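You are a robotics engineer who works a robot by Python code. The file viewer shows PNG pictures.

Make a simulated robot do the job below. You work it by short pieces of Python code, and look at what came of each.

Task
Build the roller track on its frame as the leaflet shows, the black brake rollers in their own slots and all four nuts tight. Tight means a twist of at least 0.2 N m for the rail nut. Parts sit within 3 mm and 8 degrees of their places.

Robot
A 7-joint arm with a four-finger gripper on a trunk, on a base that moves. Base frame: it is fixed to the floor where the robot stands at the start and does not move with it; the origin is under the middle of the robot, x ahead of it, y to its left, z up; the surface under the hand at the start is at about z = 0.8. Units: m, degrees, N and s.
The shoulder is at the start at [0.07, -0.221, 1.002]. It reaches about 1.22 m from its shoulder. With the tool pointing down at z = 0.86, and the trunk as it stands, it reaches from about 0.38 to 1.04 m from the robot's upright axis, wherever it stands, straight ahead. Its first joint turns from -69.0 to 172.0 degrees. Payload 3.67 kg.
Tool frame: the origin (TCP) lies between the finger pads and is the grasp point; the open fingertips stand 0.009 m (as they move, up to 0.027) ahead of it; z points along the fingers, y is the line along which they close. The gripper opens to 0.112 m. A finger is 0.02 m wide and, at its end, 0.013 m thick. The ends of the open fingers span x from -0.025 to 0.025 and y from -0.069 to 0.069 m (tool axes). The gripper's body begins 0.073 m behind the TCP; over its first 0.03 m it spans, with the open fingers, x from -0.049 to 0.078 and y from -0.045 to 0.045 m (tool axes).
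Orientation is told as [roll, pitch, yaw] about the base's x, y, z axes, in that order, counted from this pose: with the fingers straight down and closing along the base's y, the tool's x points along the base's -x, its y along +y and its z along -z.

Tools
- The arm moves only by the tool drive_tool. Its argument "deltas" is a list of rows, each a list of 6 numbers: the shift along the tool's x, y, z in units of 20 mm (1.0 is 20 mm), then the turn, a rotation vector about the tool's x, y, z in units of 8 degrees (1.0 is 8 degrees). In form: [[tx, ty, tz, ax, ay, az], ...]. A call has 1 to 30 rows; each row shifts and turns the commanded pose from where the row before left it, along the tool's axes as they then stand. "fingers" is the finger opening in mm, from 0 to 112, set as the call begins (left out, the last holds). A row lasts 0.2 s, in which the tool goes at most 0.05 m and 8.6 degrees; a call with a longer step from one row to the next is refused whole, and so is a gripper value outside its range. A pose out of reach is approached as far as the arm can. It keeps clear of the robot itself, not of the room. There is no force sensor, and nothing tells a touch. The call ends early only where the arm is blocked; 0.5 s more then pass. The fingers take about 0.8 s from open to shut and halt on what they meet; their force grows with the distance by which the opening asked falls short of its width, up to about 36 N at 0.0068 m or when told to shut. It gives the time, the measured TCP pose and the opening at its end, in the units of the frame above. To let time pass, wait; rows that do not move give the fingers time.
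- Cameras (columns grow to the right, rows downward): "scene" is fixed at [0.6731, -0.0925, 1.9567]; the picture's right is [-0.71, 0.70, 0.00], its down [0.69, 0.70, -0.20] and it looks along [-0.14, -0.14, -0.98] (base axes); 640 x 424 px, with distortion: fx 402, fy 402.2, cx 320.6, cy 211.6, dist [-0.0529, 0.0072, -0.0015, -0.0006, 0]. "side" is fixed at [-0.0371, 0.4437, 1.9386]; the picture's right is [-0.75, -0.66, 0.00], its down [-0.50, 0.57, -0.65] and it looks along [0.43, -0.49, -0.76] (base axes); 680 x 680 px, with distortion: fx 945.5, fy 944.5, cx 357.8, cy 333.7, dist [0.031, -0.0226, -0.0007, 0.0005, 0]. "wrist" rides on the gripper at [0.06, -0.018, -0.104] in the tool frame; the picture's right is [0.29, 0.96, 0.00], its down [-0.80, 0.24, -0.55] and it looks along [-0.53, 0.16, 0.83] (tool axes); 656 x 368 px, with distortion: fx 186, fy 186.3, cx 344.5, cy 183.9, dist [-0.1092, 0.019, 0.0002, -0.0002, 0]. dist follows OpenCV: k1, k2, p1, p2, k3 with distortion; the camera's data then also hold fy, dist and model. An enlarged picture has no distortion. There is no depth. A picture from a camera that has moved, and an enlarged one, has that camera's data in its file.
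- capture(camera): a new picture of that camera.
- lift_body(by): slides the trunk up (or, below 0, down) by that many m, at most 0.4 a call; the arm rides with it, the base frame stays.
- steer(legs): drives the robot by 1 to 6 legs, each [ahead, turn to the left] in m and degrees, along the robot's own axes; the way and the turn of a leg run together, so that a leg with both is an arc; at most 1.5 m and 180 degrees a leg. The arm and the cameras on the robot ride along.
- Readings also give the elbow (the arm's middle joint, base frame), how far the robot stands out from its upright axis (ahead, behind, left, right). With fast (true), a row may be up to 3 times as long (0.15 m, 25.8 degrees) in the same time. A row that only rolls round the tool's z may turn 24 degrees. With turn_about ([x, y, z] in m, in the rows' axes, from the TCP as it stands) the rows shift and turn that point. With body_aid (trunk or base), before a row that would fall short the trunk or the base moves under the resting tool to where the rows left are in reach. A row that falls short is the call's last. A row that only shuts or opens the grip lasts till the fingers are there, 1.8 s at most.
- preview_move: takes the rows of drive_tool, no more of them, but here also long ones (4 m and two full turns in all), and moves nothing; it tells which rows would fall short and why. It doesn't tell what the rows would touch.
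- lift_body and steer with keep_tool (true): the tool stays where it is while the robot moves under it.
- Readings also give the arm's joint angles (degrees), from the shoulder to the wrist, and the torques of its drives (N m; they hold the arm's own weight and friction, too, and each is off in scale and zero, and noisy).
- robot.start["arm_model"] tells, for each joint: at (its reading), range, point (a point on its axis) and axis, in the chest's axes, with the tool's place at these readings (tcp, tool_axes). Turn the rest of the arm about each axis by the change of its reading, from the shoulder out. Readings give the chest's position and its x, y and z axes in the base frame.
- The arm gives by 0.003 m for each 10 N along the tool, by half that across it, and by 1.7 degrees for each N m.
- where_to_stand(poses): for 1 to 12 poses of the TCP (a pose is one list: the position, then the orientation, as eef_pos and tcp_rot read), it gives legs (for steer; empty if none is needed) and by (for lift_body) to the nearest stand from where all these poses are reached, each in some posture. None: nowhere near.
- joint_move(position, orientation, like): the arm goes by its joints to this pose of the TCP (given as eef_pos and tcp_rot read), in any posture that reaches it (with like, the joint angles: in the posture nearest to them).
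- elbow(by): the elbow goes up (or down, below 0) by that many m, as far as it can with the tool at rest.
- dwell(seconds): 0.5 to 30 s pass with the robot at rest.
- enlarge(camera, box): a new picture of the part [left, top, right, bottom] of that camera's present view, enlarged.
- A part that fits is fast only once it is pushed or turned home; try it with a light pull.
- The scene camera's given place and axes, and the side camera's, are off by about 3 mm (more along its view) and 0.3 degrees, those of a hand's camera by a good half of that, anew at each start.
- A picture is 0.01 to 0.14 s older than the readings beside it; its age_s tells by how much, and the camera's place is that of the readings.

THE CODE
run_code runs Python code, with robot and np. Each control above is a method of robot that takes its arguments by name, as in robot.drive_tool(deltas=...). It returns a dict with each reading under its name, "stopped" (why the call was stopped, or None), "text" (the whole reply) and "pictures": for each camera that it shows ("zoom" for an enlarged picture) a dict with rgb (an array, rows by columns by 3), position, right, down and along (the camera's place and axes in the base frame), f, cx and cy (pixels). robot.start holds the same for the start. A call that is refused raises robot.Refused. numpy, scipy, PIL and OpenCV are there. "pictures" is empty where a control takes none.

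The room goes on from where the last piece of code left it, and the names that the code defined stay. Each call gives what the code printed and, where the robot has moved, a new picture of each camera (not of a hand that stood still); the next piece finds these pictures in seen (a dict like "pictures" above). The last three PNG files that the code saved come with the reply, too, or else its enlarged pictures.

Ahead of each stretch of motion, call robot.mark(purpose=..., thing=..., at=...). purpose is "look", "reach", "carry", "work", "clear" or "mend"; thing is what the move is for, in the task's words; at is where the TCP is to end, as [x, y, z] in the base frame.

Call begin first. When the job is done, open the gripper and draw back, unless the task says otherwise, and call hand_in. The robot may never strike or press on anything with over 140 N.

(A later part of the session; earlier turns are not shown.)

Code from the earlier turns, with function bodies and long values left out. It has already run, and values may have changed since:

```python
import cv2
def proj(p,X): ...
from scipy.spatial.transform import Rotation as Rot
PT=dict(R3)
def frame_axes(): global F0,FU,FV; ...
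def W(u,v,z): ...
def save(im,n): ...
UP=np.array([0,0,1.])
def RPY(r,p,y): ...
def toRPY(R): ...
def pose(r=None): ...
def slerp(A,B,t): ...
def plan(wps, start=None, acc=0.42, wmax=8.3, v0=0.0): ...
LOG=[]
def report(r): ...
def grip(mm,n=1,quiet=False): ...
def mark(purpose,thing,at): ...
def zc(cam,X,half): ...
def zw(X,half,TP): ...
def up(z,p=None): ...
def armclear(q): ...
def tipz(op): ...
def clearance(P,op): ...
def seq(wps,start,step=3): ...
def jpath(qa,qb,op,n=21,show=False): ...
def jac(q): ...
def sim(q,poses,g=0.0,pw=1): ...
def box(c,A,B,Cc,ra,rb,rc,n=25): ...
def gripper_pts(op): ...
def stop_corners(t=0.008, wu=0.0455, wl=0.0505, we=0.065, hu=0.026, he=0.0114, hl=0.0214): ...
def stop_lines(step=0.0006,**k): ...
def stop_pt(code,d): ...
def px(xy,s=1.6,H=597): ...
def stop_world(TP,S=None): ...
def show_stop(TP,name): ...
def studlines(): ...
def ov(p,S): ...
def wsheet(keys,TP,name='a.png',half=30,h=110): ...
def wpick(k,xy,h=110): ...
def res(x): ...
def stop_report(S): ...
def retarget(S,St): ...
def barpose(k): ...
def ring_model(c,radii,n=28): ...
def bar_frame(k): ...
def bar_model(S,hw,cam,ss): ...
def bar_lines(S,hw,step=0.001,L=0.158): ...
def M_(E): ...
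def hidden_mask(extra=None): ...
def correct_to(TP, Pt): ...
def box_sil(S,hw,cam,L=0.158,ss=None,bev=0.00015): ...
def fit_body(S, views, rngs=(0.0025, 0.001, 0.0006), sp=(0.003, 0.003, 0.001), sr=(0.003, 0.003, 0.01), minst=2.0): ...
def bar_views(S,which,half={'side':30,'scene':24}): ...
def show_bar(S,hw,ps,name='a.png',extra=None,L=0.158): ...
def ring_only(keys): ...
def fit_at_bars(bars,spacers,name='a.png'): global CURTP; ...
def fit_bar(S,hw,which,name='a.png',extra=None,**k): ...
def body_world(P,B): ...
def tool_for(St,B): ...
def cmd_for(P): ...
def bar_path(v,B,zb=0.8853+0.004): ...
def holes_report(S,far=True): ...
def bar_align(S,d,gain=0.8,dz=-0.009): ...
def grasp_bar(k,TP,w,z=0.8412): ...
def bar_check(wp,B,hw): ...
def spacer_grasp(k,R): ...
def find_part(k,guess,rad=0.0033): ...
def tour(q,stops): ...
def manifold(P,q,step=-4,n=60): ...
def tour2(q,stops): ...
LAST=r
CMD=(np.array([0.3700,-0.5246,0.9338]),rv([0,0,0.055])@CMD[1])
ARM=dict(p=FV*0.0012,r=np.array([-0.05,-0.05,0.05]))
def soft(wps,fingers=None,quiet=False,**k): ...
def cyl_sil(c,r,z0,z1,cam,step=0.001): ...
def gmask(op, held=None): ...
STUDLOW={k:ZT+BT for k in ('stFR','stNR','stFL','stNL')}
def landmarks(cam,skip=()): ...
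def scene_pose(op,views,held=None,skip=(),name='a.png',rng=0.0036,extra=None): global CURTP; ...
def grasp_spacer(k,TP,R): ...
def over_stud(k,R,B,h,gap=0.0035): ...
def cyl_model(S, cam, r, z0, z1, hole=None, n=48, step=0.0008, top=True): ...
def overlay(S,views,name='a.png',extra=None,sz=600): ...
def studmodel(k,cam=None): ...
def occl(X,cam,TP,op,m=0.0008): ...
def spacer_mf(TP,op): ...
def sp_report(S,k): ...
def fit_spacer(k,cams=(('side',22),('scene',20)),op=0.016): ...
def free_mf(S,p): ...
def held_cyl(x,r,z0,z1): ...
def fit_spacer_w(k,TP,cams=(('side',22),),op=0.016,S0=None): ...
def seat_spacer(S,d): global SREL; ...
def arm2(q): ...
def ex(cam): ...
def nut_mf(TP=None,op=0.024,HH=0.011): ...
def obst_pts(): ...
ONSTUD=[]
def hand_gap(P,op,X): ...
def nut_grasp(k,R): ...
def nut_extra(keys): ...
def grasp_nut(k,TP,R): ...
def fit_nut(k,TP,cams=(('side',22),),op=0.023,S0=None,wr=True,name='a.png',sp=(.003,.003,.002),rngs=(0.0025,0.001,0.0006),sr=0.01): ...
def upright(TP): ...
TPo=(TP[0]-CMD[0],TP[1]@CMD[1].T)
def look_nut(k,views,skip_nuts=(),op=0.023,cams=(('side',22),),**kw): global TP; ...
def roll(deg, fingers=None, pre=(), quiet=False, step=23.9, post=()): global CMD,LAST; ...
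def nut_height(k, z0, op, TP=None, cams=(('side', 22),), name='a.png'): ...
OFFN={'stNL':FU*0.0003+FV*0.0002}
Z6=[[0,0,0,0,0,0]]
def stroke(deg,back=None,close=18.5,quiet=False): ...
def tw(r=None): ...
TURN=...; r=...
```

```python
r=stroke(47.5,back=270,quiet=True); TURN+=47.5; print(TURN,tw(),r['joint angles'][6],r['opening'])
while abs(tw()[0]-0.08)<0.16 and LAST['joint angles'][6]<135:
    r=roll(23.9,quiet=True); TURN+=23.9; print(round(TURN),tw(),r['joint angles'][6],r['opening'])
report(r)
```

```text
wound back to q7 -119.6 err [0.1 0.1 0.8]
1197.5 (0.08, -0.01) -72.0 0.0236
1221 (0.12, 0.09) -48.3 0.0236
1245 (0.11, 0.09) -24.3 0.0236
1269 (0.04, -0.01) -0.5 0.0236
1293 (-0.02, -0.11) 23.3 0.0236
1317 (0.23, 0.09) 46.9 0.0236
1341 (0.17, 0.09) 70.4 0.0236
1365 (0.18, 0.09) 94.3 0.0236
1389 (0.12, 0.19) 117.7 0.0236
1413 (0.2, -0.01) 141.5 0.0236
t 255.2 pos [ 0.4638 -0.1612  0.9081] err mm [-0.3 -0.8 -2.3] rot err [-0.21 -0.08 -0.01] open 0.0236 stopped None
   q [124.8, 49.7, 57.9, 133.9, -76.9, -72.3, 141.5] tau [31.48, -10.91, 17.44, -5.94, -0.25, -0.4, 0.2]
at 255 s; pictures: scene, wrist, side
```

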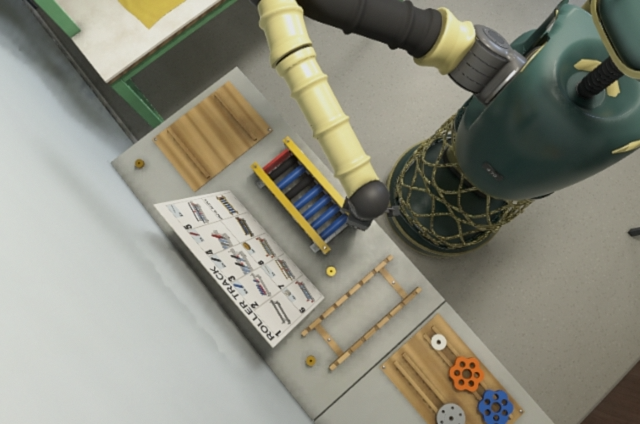

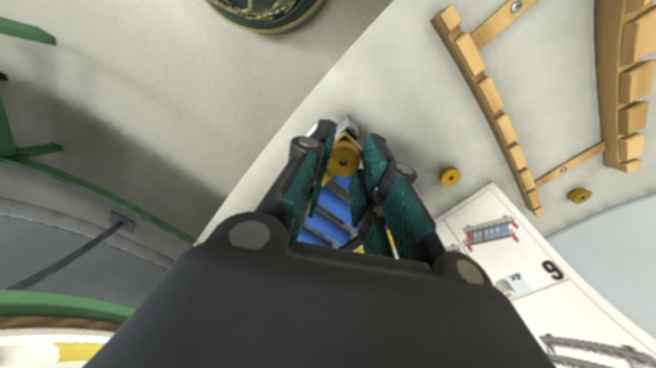

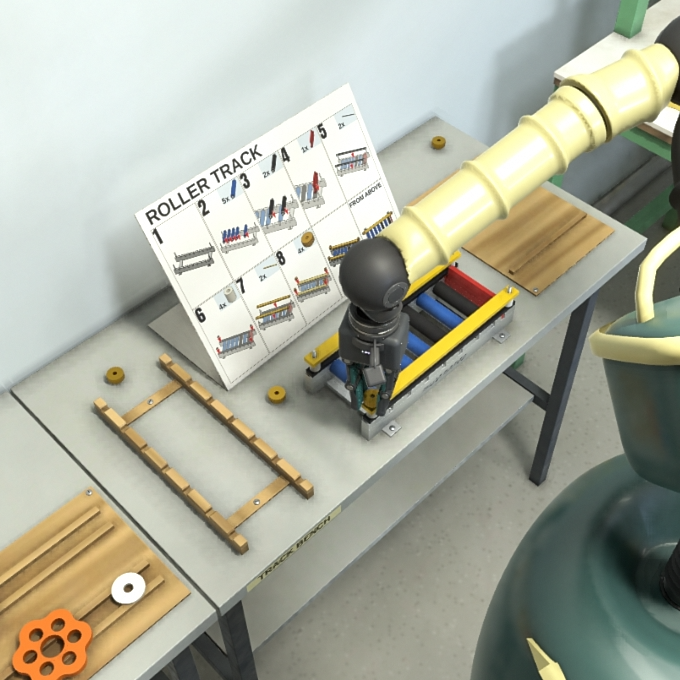

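```python
z=nut_height('stNL',0.8888,0.023)
for c_,r_ in LOG[-16:]: print(r_['clock'],r_['joint angles'][6],r_['joint torques'],r_['eef_pos'],r_['opening'])
TPb=(CMD[0]+TPo[0],CMD[1]); save(zw(up(0.889,PT['stNL']),40,TPb)['rgb'],'b.png')
```

```text
body fit n 110 med 0.092 shift [ 0.01  0.   -0.05] turn [0. 0. 0.] sd [0.03 0.03 0.09] [0.01 0.01 0.01]
stNL nut top z 0.88875 gap to the bar -0.45 mm
236.2 154.0 [30.87, -11.06, 17.78, -3.7, 0.23, 0.75, 0.05] [0.4642, -0.1615, 0.9087] 0.0231
240.1 -159.6 [30.94, -7.81, 17.98, -3.47, -0.12, 0.21, 0.19] [0.4646, -0.1607, 0.91] 0.0331
243.2 55.0 [30.97, -11.55, 18.21, -3.91, 0.21, 1.01, 0.07] [0.4627, -0.1625, 0.9099] 0.0238
244.0 102.1 [31.99, -10.41, 17.57, -6.72, -0.76, 0.7, 0.11] [0.4627, -0.1621, 0.9097] 0.0238
244.8 149.2 [31.07, -11.12, 17.88, -3.97, 0.24, 0.53, 0.03] [0.4642, -0.1613, 0.91] 0.0238
248.3 -119.6 [31.37, -8.3, 17.75, -3.96, -0.15, 0.12, 0.17] [0.4642, -0.1603, 0.9112] 0.0327
249.6 -72.0 [30.39, -10.01, 17.13, -2.72, 0.43, 0.32, 0.08] [0.4639, -0.1611, 0.9099] 0.0236
250.2 -48.3 [30.67, -10.82, 17.56, -3.69, -0.04, 0.51, 0.12] [0.4638, -0.1612, 0.9099] 0.0236
250.8 -24.3 [31.6, -10.56, 18.43, -4.06, -0.2, 0.94, 0.11] [0.4636, -0.1613, 0.9098] 0.0236
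251.4 -0.5 [32.29, -10.24, 18.94, -4.84, -0.38, 0.9, 0.04] [0.4635, -0.1613, 0.9098] 0.0236
252.0 23.3 [31.41, -11.69, 18.27, -4.15, -0.1, 0.7, -0.02] [0.4634, -0.1612, 0.9097] 0.0236
252.7 46.9 [31.62, -11.41, 18.94, -4.56, -0.01, 0.81, 0.23] [0.4635, -0.1615, 0.9083] 0.0236
253.3 70.4 [32.24, -10.76, 18.62, -5.89, -0.73, 0.6, 0.17] [0.4636, -0.1613, 0.9083] 0.0236
253.9 94.3 [31.93, -11.82, 18.72, -5.07, -0.28, 0.82, 0.18] [0.4636, -0.1612, 0.9082] 0.0236
254.5 117.7 [32.24, -11.55, 17.96, -7.05, -0.9, 0.65, 0.12] [0.4637, -0.1612, 0.9082] 0.0236
255.2 141.5 [31.48, -10.91, 17.44, -5.94, -0.25, -0.4, 0.2] [0.4638, -0.1612, 0.9081] 0.0236
at 255 s; pictures: a.png, b.png
```

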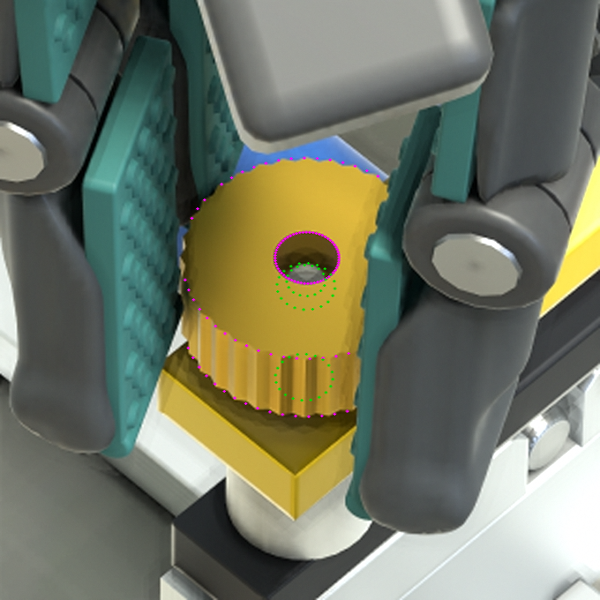

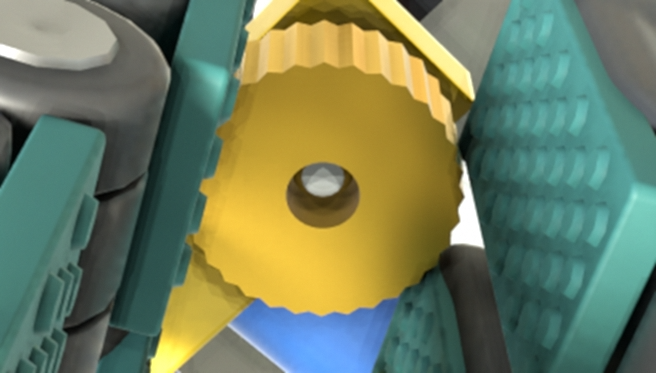

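```python
r=stroke(23.9,back=215,quiet=True); TURN+=23.9; print(round(TURN),tw(),r['joint angles'][6],r['opening'])
while abs(tw()[0]-0.12)<0.2 and LAST['joint angles'][6]<135:
    r=roll(23.9,quiet=True); TURN+=23.9; print(round(TURN),tw(),r['joint angles'][6],r['opening'],r['joint torques'])
report(r)
```

```text
wound back to q7 -72.2 err [-0.2 -0.1 -0.4]
1437 (0.24, 0.19) -48.4 0.0236
1460 (0.27, 0.19) -24.6 0.0236 [29.99, -9.46, 16.69, -2.62, 0.65, 0.25, 0.27]
1484 (0.33, 0.29) -0.9 0.0236 [31.22, -10.08, 17.97, -3.51, 0.52, -0.05, 0.33]
t 260.5 pos [ 0.464  -0.161   0.9111] err mm [-0.1 -0.6  0.7] rot err [-0.27  0.13  0.29] open 0.0236 stopped None
   q [117.2, 52.1, 66.6, 133.9, -79.2, -77.9, -0.9] tau [31.22, -10.08, 17.97, -3.51, 0.52, -0.05, 0.33]
at 261 s; pictures: scene, wrist, side
```

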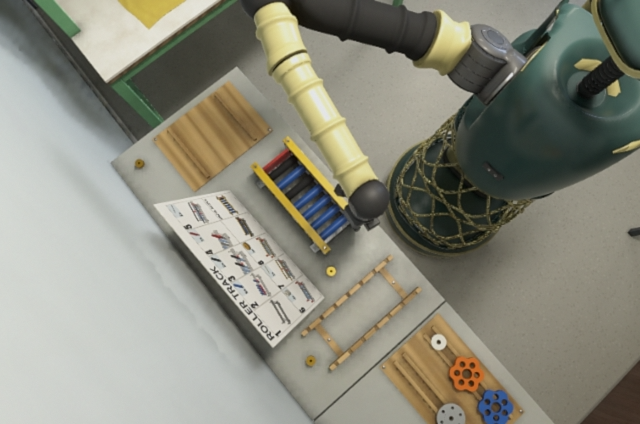

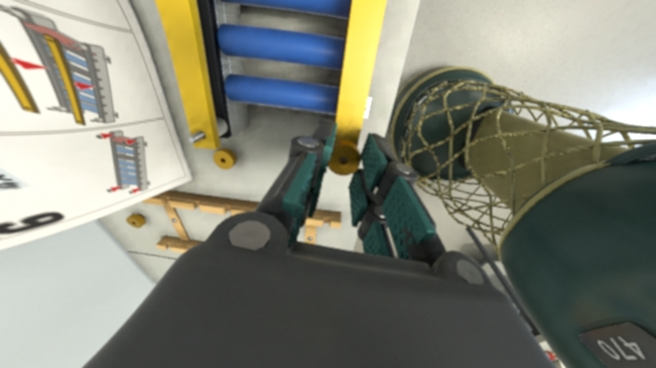

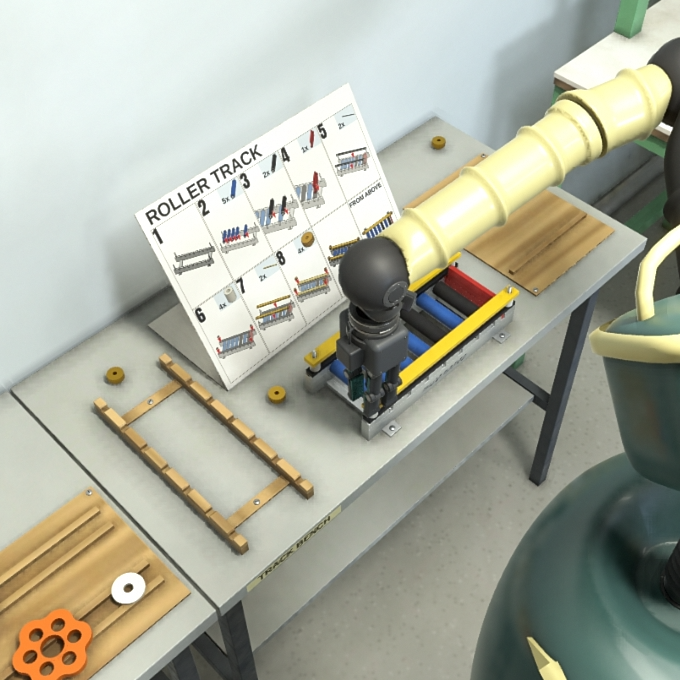

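```python
from scipy.ndimage import map_coordinates
def ribs(k,ztop=0.8886,N=None,show=None):
    # unwrap the nut's rim in the wrist zoom (tool-fixed angles) and give the rib phase
    TPb=(CMD[0]+TPo[0],CMD[1]); p=zw(up(ztop-0.003,PT[k]),40,TPb); mf=nut_mf(TPb,0.0236,0.010)
    import io,contextlib
    with contextlib.redirect_stdout(io.StringIO()):
        S=fit_body((up(ztop,PT[k]),np.eye(3)),[(p,mf)],sp=(.003,.003,.0008),sr=(1e-3,1e-3,1e-4))
    a=np.radians(np.arange(-50,35,0.25)); g=cv2.cvtColor(p['rgb'],cv2.COLOR_RGB2GRAY).astype(float); rows=[]
    for dz in np.linspace(0.002,0.008,13):
        X=S[0]-UP*dz+0.0127*(np.cos(a)[:,None]*TPb[1][:,0]+np.sin(a)[:,None]*TPb[1][:,1]); uv=proj(p,X); rows.append(map_coordinates(g,[uv[:,1],uv[:,0]],order=1))
    rim=[]
    for rr in np.linspace(0.0118,0.0138,21):
        b=np.radians(np.arange(150,215,0.25)); X=S[0]+rr*(np.cos(b)[:,None]*TPb[1][:,0]+np.sin(b)[:,None]*TPb[1][:,1]); uv=proj(p,X); rim.append(map_coordinates(p['rgb'][...,0].astype(float)-p['rgb'][...,2],[uv[:,1],uv[:,0]],order=1))
    s=np.mean(rows,0); t=np.mean(rim,0); out=[]
    for sig,ang in ((s,a),(t,b)):
        sig=sig-np.polyval(np.polyfit(ang,sig,3),ang); w=np.hanning(len(sig))
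        amp={n:abs((sig*w*np.exp(-1j*n*ang)).sum())/w.sum() for n in range(20,45)}; n=N or max(amp,key=amp.get)
        out.append((n,round(amp[n],1),round(float(np.degrees(-np.angle((sig*w*np.exp(-1j*n*ang)).sum()))/n%(360/n)),2)))
    if show: save(p['rgb'],show)
    return out
print(ribs('stNL',show='a.png'))
p=zc('scene',PT['nutB'],12); a=np.linspace(0,2*np.pi,720,endpoint=False); uv=proj(p,PT['nutB']+0.0127*np.c_[np.cos(a),np.sin(a),0*a]); s=map_coordinates(p['rgb'][...,0].astype(float)-p['rgb'][...,2],[uv[:,1],uv[:,0]],order=1); F=np.abs(np.fft.rfft(s)); print('ribs',15+F[15:60].argmax())
```

```text
[(24, np.float64(10.7), 4.86), (32, np.float64(4.3), 7.0)]
ribs 32
at 261 s; pictures: a.png
```

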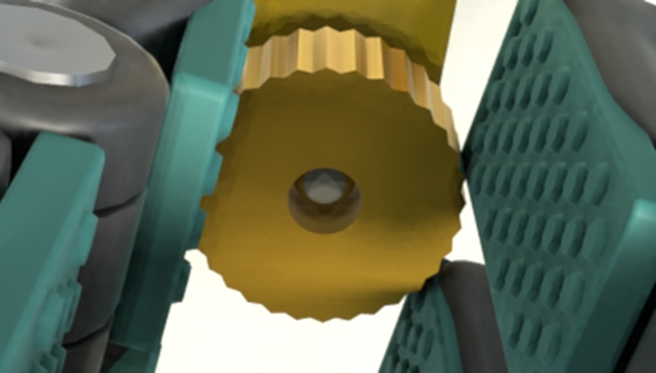

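```python
RB=[ribs('stNL',N=32)]
r=roll(17.0); TURN+=17; print(round(TURN),tw())
```

```text
t 261.2 pos [ 0.4642 -0.161   0.9111] err mm [ 0.1 -0.6  0.7] rot err [-0.12  0.    0.19] open 0.0236 stopped None
   q [117.9, 51.9, 65.8, 133.9, -79.0, -77.4, 16.2] tau [31.13, -10.5, 17.67, -2.88, 0.72, 0.05, 0.37]
1501 (0.37, 0.19)
at 261 s; pictures: scene, wrist, side, 837_zoom.png
```

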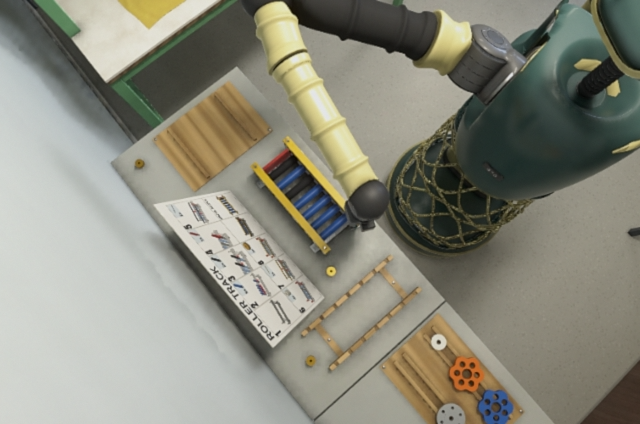

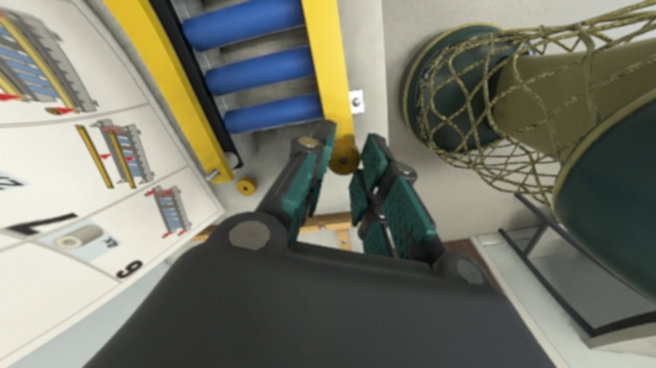

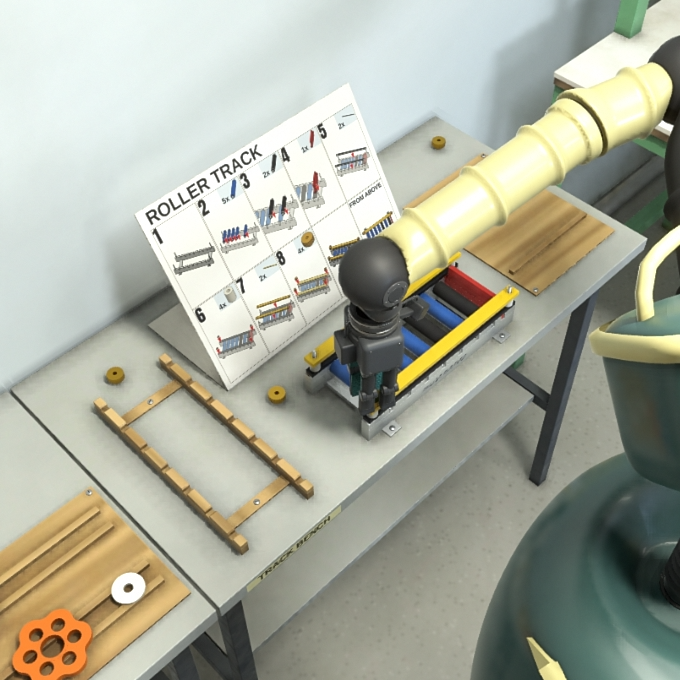

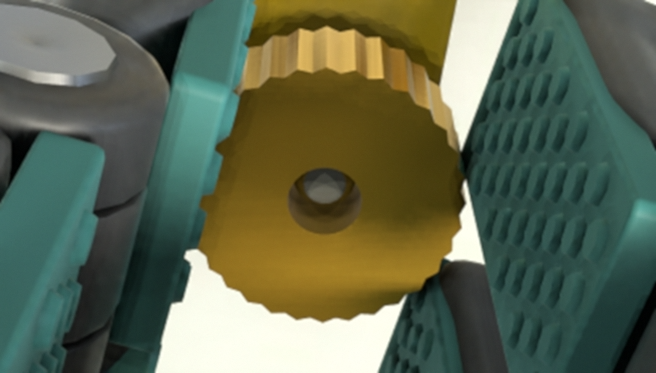

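```python
RB.append(ribs('stNL',N=32,show='a.png')); print(RB)
# several still readings, to see how noisy the wrist torque is
print([robot.capture(camera='wrist').get('joint torques') for i in range(3)])
```

```text
[[(32, np.float64(5.4), 5.04), (32, np.float64(3.8), 6.95)], [(32, np.float64(5.7), 4.61), (32, np.float64(4.6), 6.58)]]
[None, None, None]
at 261 s; pictures: a.png
```

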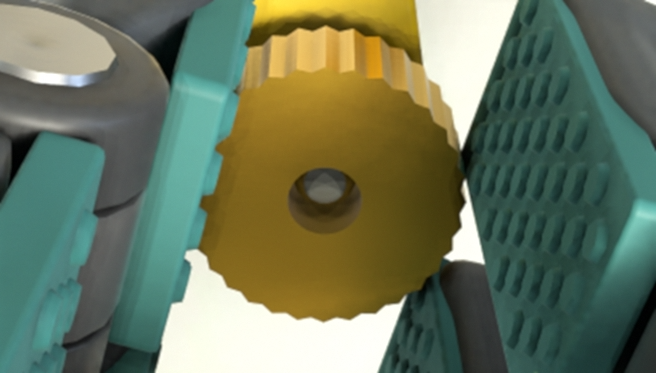

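```python
r=roll(73.0); TURN+=73; print(round(TURN),tw())
```

```text
t 262.5 pos [ 0.4639 -0.1615  0.9109] err mm [-0.2 -1.1  0.5] rot err [-0.18 -0.4   0.19] open 0.0236 stopped None
   q [122.0, 50.7, 61.4, 134.0, -77.9, -74.7, 88.7] tau [30.69, -12.22, 18.34, -3.88, 0.41, 0.7, 0.08]
1574 (0.08, 0.19)
at 262 s; pictures: scene, wrist, side
```

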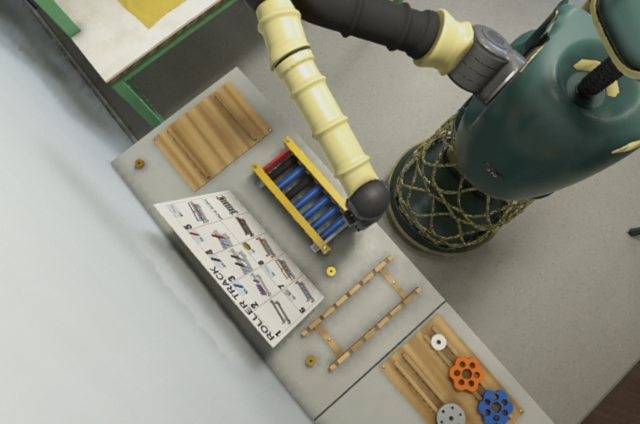

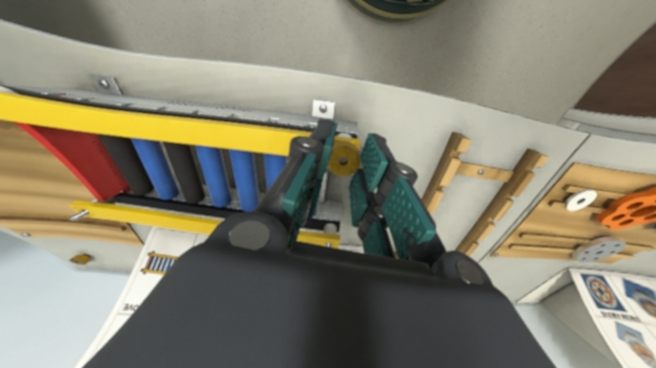

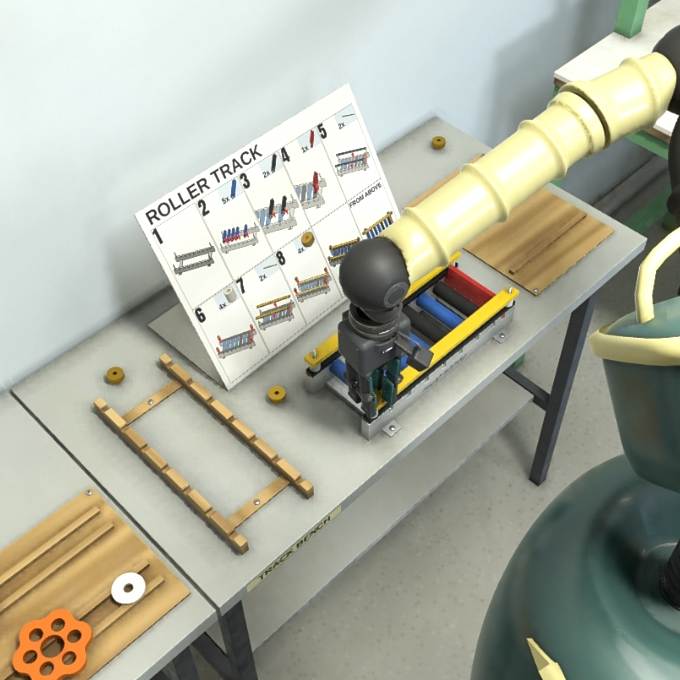

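```python
RB.append(ribs('stNL',N=32,show='b.png')); print(RB)
VV=[(W(-0.11,-0.059,0.873),55),(W(-0.03,-0.059,0.873),70),(W(-0.15,0.059,0.872),50),(W(0.0,0.059,0.872),70)]
TP=scene_pose(0.0236,VV,held=held_cyl(0,0.014,0.017,0.037),name='c.png')
S,d=fit_nut('stNL',TP,S0=(up(0.8884,PT['stNL'])+OFFN['stNL'],np.eye(3)),sp=(.0002,.0002,.002),sr=0.003)
for c_,r_ in LOG[-6:]: print(r_['clock'],r_['joint angles'],r_['joint torques'],r_['eef_pos'],r_['tcp_rot'],np.round(toRPY(c_[1]),2),r_['opening'])
```

```text
[[(32, np.float64(5.4), 5.04), (32, np.float64(3.8), 6.95)], [(32, np.float64(5.7), 4.61), (32, np.float64(4.6), 6.58)], [(32, np.float64(2.8), 7.74), (32, np.float64(7.1), 6.65)]]
cam-pose minus cmd mm [ 0.56 -0.1  -1.12] rot [-0.12 -0.36  0.07]  reading minus cam [-0.8  -1.01  1.61]
edgefit n 169 med 0.146 minus cmd: frame mm [ 0.73  1.83 -0.91] rot [-0.17 -0.31  0.16]
body fit n 158 med 0.103 shift [0.04 0.07 2.42] turn [-0.03  0.06  0.  ] sd [0.1  0.05 0.2 ] [0.17 0.17 0.01]
nut bottom minus stud tip (u,v,z) mm [  0.24   0.22 -10.48] axis [0.001  0.0005 1.    ] top z 0.8908 in tool [ 0.49 -0.51 18.69]
258.2 [114.5, 52.8, 69.9, 133.9, -79.8, -79.9, -72.2] [30.67, -8.5, 17.3, -4.31, -0.23, 0.18, 0.16] [0.4639, -0.1605, 0.91] [0.0, 0.3, 149.8] [ -0.11   0.04 149.51] 0.0324
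259.4 [115.3, 52.7, 69.3, 133.8, -79.3, -79.7, -48.4] [30.17, -9.61, 17.12, -3.67, 0.24, 0.2, 0.24] [0.4637, -0.1612, 0.9112] [0.0, 0.1, 125.8] [ -0.11  -0.   125.61] 0.0236
259.9 [115.9, 52.4, 68.1, 133.9, -79.4, -78.8, -24.6] [29.99, -9.46, 16.69, -2.62, 0.65, 0.25, 0.27] [0.4639, -0.1611, 0.9112] [-0.1, 0.1, 101.9] [ -0.1   -0.05 101.71] 0.0236
260.5 [117.2, 52.1, 66.6, 133.9, -79.2, -77.9, -0.9] [31.22, -10.08, 17.97, -3.51, 0.52, -0.05, 0.33] [0.464, -0.161, 0.9111] [0.0, 0.2, 78.1] [-0.07 -0.09 77.81] 0.0236
261.2 [117.9, 51.9, 65.8, 133.9, -79.0, -77.4, 16.2] [31.13, -10.5, 17.67, -2.88, 0.72, 0.05, 0.37] [0.4642, -0.161, 0.9111] [-0.1, 0.0, 61.0] [-0.05 -0.11 60.81] 0.0236
262.5 [122.0, 50.7, 61.4, 134.0, -77.9, -74.7, 88.7] [30.69, -12.22, 18.34, -3.88, 0.41, 0.7, 0.08] [0.4639, -0.1615, 0.9109] [0.0, -0.5, -12.0] [  0.09  -0.07 -12.19] 0.0236
at 262 s; pictures: b.png, c.png, a.png
```

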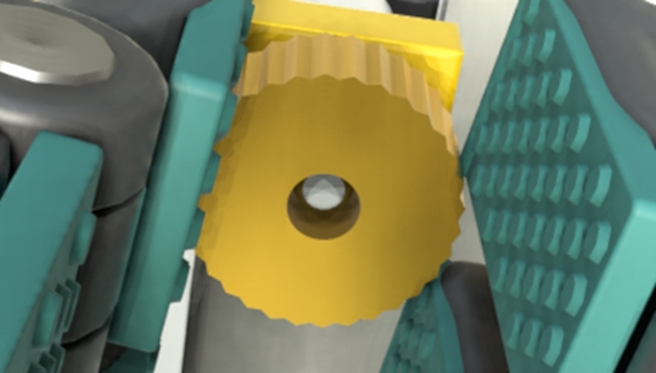

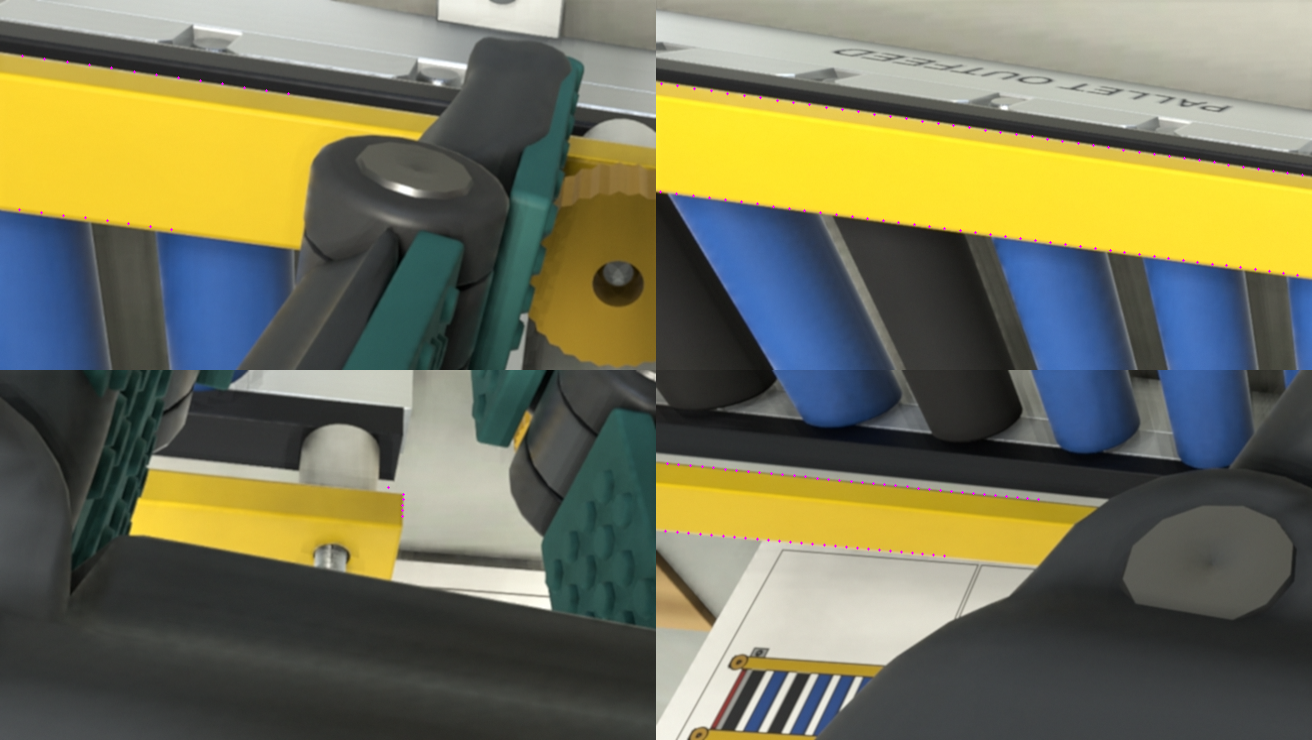

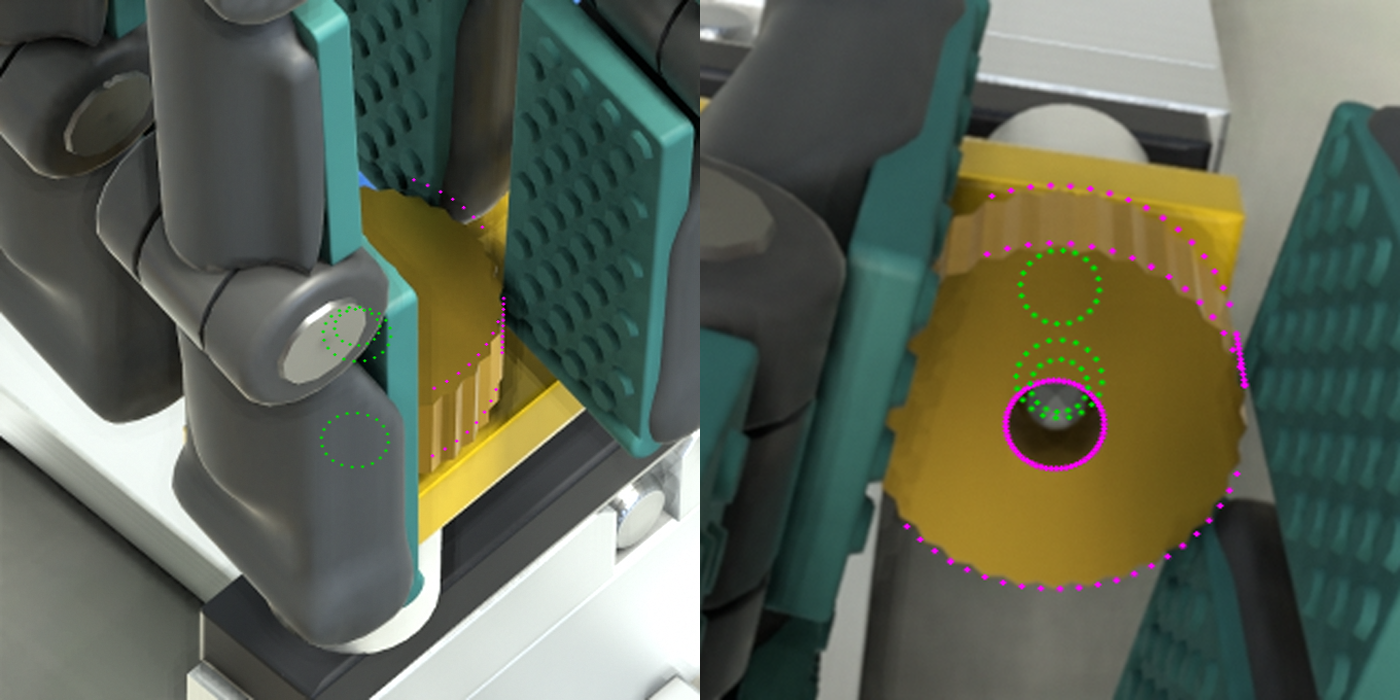

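```python
def lean(steps=(2.0,2.0,1.2,0.6),quiet=False):
    return roll(steps[-1],pre=[[0,0,0,0,0,a/8] for a in steps[:-1]],quiet=quiet)
r=lean(); TURN+=5.8; print(round(TURN),tw())
```

```text
t 263.5 pos [ 0.4639 -0.1614  0.9109] err mm [-0.2 -1.   0.5] rot err [-0.35 -0.13  0.09] open 0.0233 stopped None
   q [121.5, 50.8, 61.7, 134.0, -78.1, -74.9, 94.6] tau [30.15, -11.03, 17.19, -2.97, 0.71, 0.47, 0.32]
1580 (0.32, 0.09)
at 263 s; pictures: scene, wrist, side
```

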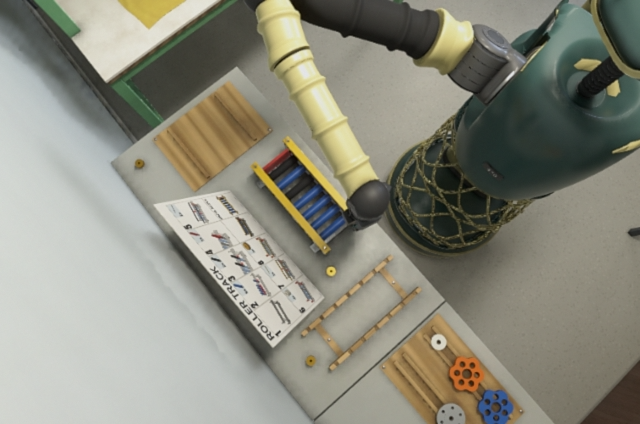

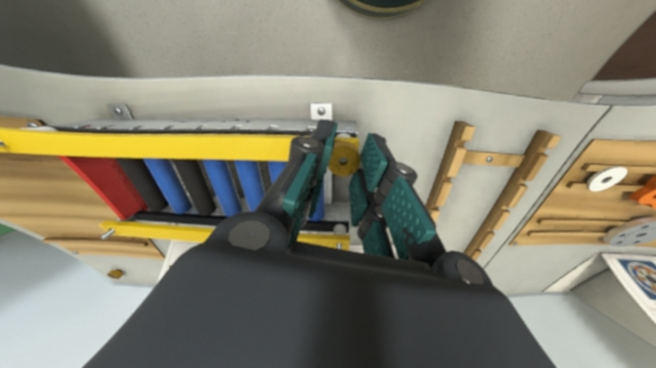

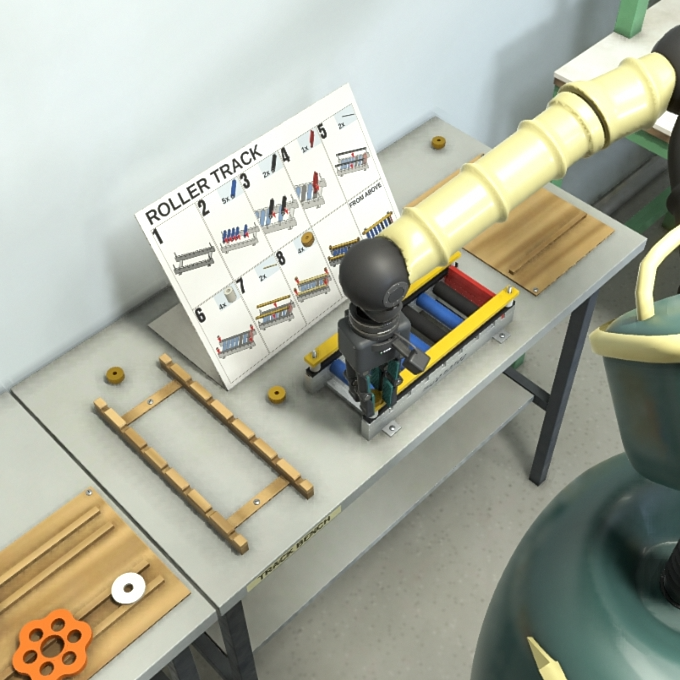

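```python
RB.append(ribs('stNL',N=32,show='b.png')); print(RB)
z=nut_height('stNL',0.8883,0.0236)
t7=np.array([(r_['joint torques'][6],r_['joint angles'][6],r_['clock'],r_['opening']) for c_,r_ in LOG if 'joint torques' in r_])
dq=np.r_[0,np.diff(t7[:,1])]
old=t7[:,2]<216
for nm,m in (('q7 went up >3',dq>3),('q7 went down >3',dq<-3),('still',abs(dq)<=3)): print(nm,(m&old).sum(),np.round(t7[m&old,0].mean(),3),np.round(t7[m&old,0].std(),3))
print(np.round(np.c_[t7[~old][:,[2,1,0]]],2).tolist())
```

```text
[[(32, np.float64(5.4), 5.04), (32, np.float64(3.8), 6.95)], [(32, np.float64(5.7), 4.61), (32, np.float64(4.6), 6.58)], [(32, np.float64(2.8), 7.74), (32, np.float64(7.1), 6.65)], [(32, np.float64(2.7), 1.94), (32, np.float64(7.2), 0.98)]]
body fit n 43 med 0.165 shift [0.01 0.   0.1 ] turn [ 0.  0. -0.] sd [0.03 0.03 0.18] [0.01 0.01 0.01]
stNL nut top z 0.88840 gap to the bar -0.80 mm
q7 went up >3 17 0.189 0.047
q7 went down >3 17 0.183 0.029
still 70 0.162 0.045
[[217.0, -55.1, 0.18], [217.8, -54.9, 0.26], [218.2, -54.9, 0.17], [220.8, 154.1, 0.07], [224.7, -159.3, 0.18], [228.5, 153.9, 0.09], [232.4, -159.4, 0.26], [236.2, 154.0, 0.05], [240.1, -159.6, 0.19], [243.2, 55.0, 0.07], [244.0, 102.1, 0.11], [244.8, 149.2, 0.03], [248.3, -119.6, 0.17], [249.6, -72.0, 0.08], [250.2, -48.3, 0.12], [250.8, -24.3, 0.11], [251.4, -0.5, 0.04], [252.0, 23.3, -0.02], [252.7, 46.9, 0.23], [253.3, 70.4, 0.17], [253.9, 94.3, 0.18], [254.5, 117.7, 0.12], [255.2, 141.5, 0.2], [258.2, -72.2, 0.16], [259.4, -48.4, 0.24], [259.9, -24.6, 0.27], [260.5, -0.9, 0.33], [261.2, 16.2, 0.37], [262.5, 88.7, 0.08], [263.5, 94.6, 0.32]]
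at 263 s; pictures: b.png, a.png
```

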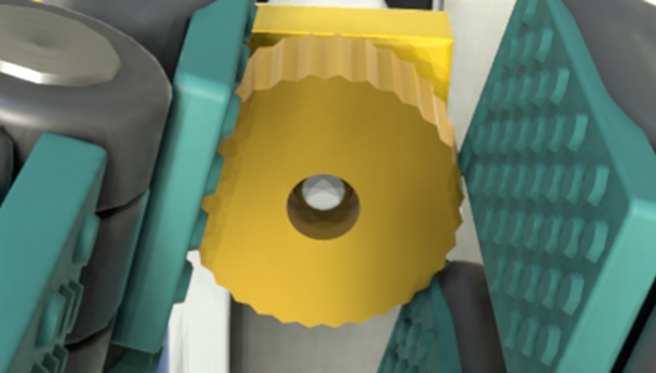

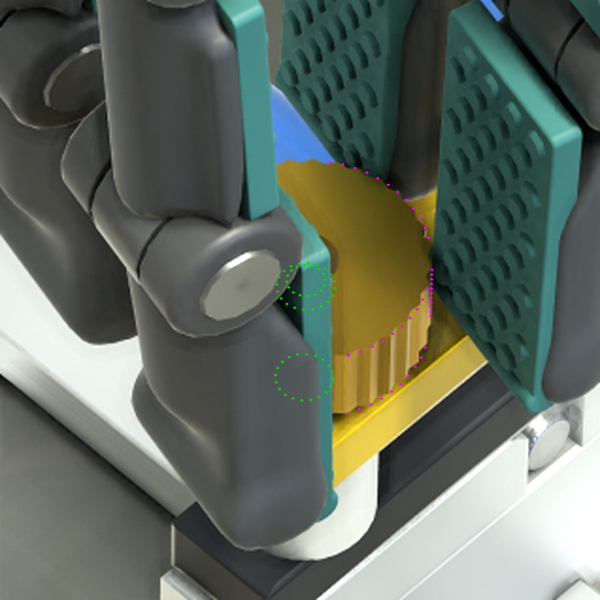

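```python
r=roll(0.6,0,pre=Z6+[[0,0,0,0,0,a/8] for a in (1.5,1.5,1.2)]); print(tw())
```

```text
t 265.0 pos [ 0.4638 -0.1615  0.9109] err mm [-0.3 -1.1  0.5] rot err [-0.35 -0.33  0.49] open 0.0229 stopped None
   q [121.9, 50.7, 61.2, 134.1, -78.2, -74.5, 99.1] tau [30.7, -11.38, 17.13, -3.6, 0.84, 0.31, 0.49]
(0.49, 0.49)
at 265 s; pictures: scene, wrist, side
```

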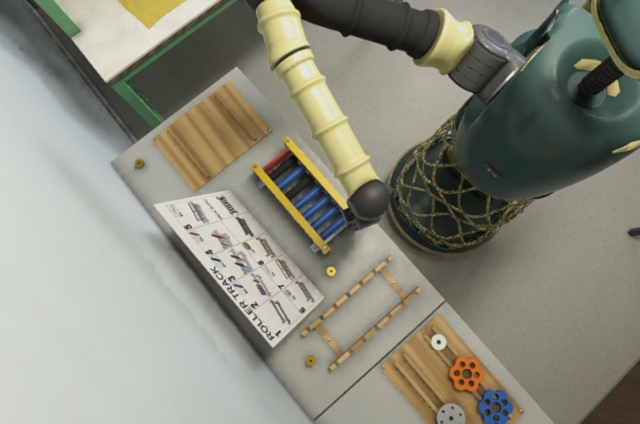

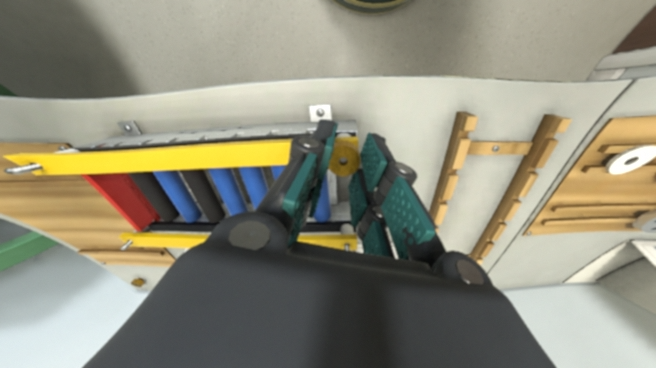

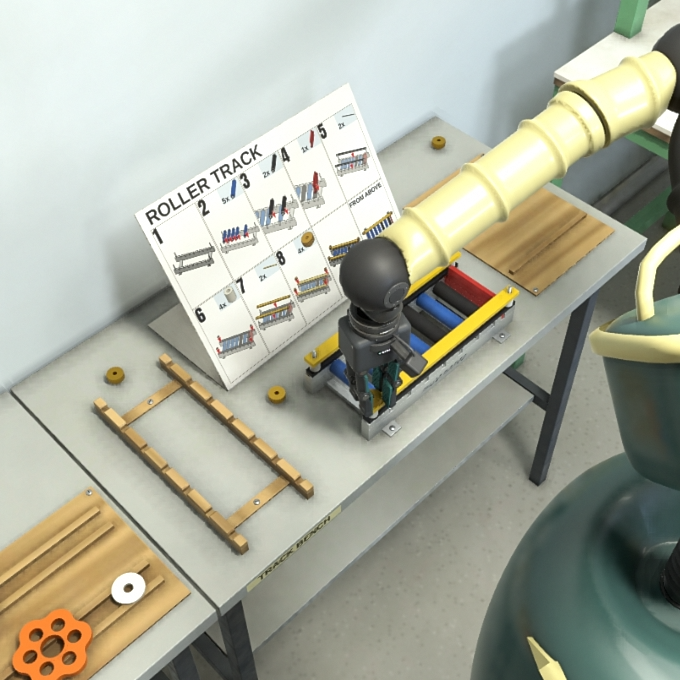

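```python
TURN+=4.8; RB.append(ribs('stNL',N=32,show='b.png')); print(RB[-3:])
```

```text
[[(32, np.float64(2.8), 7.74), (32, np.float64(7.1), 6.65)], [(32, np.float64(2.7), 1.94), (32, np.float64(7.2), 0.98)], [(32, np.float64(2.6), 10.55), (32, np.float64(7.9), 9.56)]]
at 265 s; pictures: b.png
```

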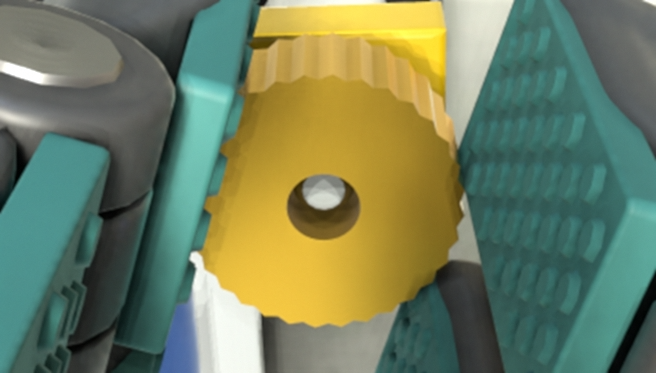

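```python
r=lean((2.5,3.0,1.5,0.5)); TURN+=7.5; print(tw())
```

```text
t 265.9 pos [ 0.464  -0.1615  0.9109] err mm [-0.1 -1.1  0.5] rot err [-0.34  0.02  0.79] open 0.0234 stopped None
   q [122.6, 50.4, 60.4, 133.9, -77.7, -74.0, 105.9] tau [31.0, -11.28, 17.21, -3.92, 0.7, 0.2, 0.52]
(0.52, 0.79)
at 266 s; pictures: scene, wrist, side
```

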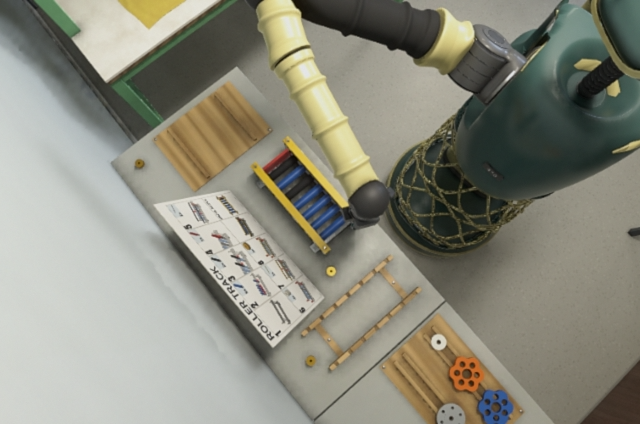

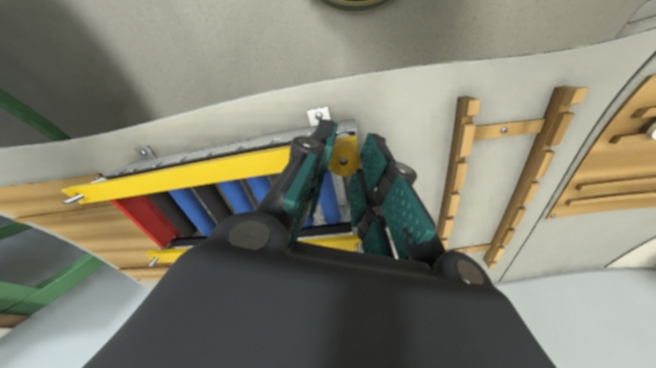

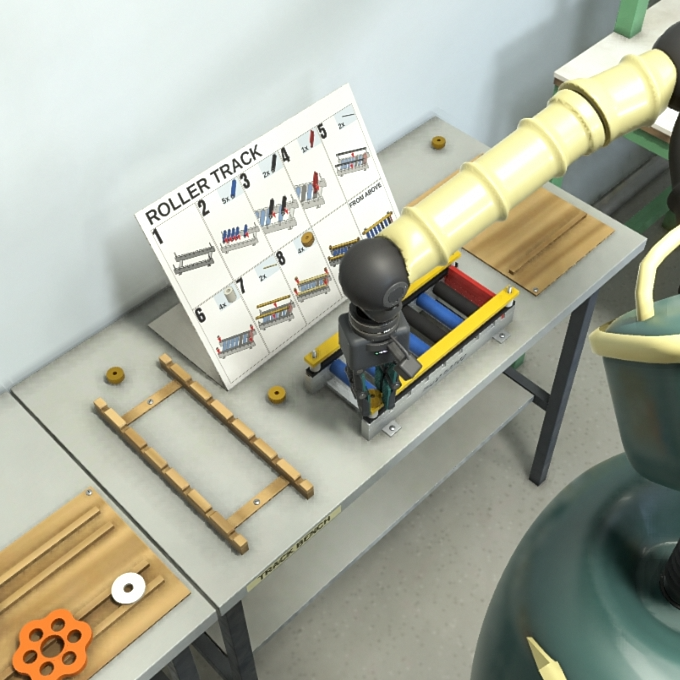

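```python
print(ribs('stNL',N=32)); z=nut_height('stNL',0.8883,0.0234)
ONSTUD.append('stNL'); OB=obst_pts(); STUDLOW.pop('stNL')
RN=RPY(0,0,70.0); ARM['p']=np.array([0.0012,-0.0008,-0.0008]); ARM['r']=np.array([0.0,-0.1,0.0])
g=cmd_for(nut_grasp('nutB',RN)); pre=g[0]+UP*0.022
wps=[(CMD[0]+UP*0.028,slerp(CMD[1],g[1],0.12),(0.006,0.02),0.014),(up(0.928,pre)-FV*0.004,g[1],(0.03,0.025),0.04),(pre+UP*0.012,None,0.005,0.018),(pre,None,0,0.008)]
ps_=plan(wps,acc=0.28)
print(len(ps_),[round(float(hand_gap(P,0.036,OB)),3) for P in ps_],[clearance(P,0.036) for P in ps_[-5::2]])
assert min(hand_gap(P,0.036,OB) for P in ps_[2:])>0.006
mark('clear','nut',CMD[0]+UP*0.028)
grip(36,quiet=True)
mark('reach','nut',g[0])
r=soft(wps)
```

```text
[(32, np.float64(2.8), 9.77), (32, np.float64(7.7), 8.53)]
body fit n 99 med 0.085 shift [0.01 0.01 0.19] turn [ 0.  0. -0.] sd [0.03 0.03 0.1 ] [0.01 0.01 0.01]
stNL nut top z 0.88849 gap to the bar -0.71 mm
19 [0.005, 0.007, 0.018, 0.021, 0.021, 0.02, 0.023, 0.034, 0.028, 0.027, 0.023, 0.019, 0.027, 0.027, 0.026, 0.024, 0.023, 0.021, 0.021] ['low 0.880 leaf 0.068 wall 0.244', 'low 0.845 leaf 0.048 wall 0.242', 'low 0.829 leaf 0.040 wall 0.242']
t 270.7 pos [ 0.61   -0.1137  0.8553] err mm [-0.   0.  -0.7] rot err [-0.26 -0.22  0.  ] open 0.0359 stopped None
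   q [108.2, 40.5, 67.0, 113.6, -81.6, -74.9, -0.8] tau [40.89, -4.74, 19.93, -3.57, -0.17, 0.12, 0.16]
at 271 s; pictures: scene, wrist, side, a.png
```

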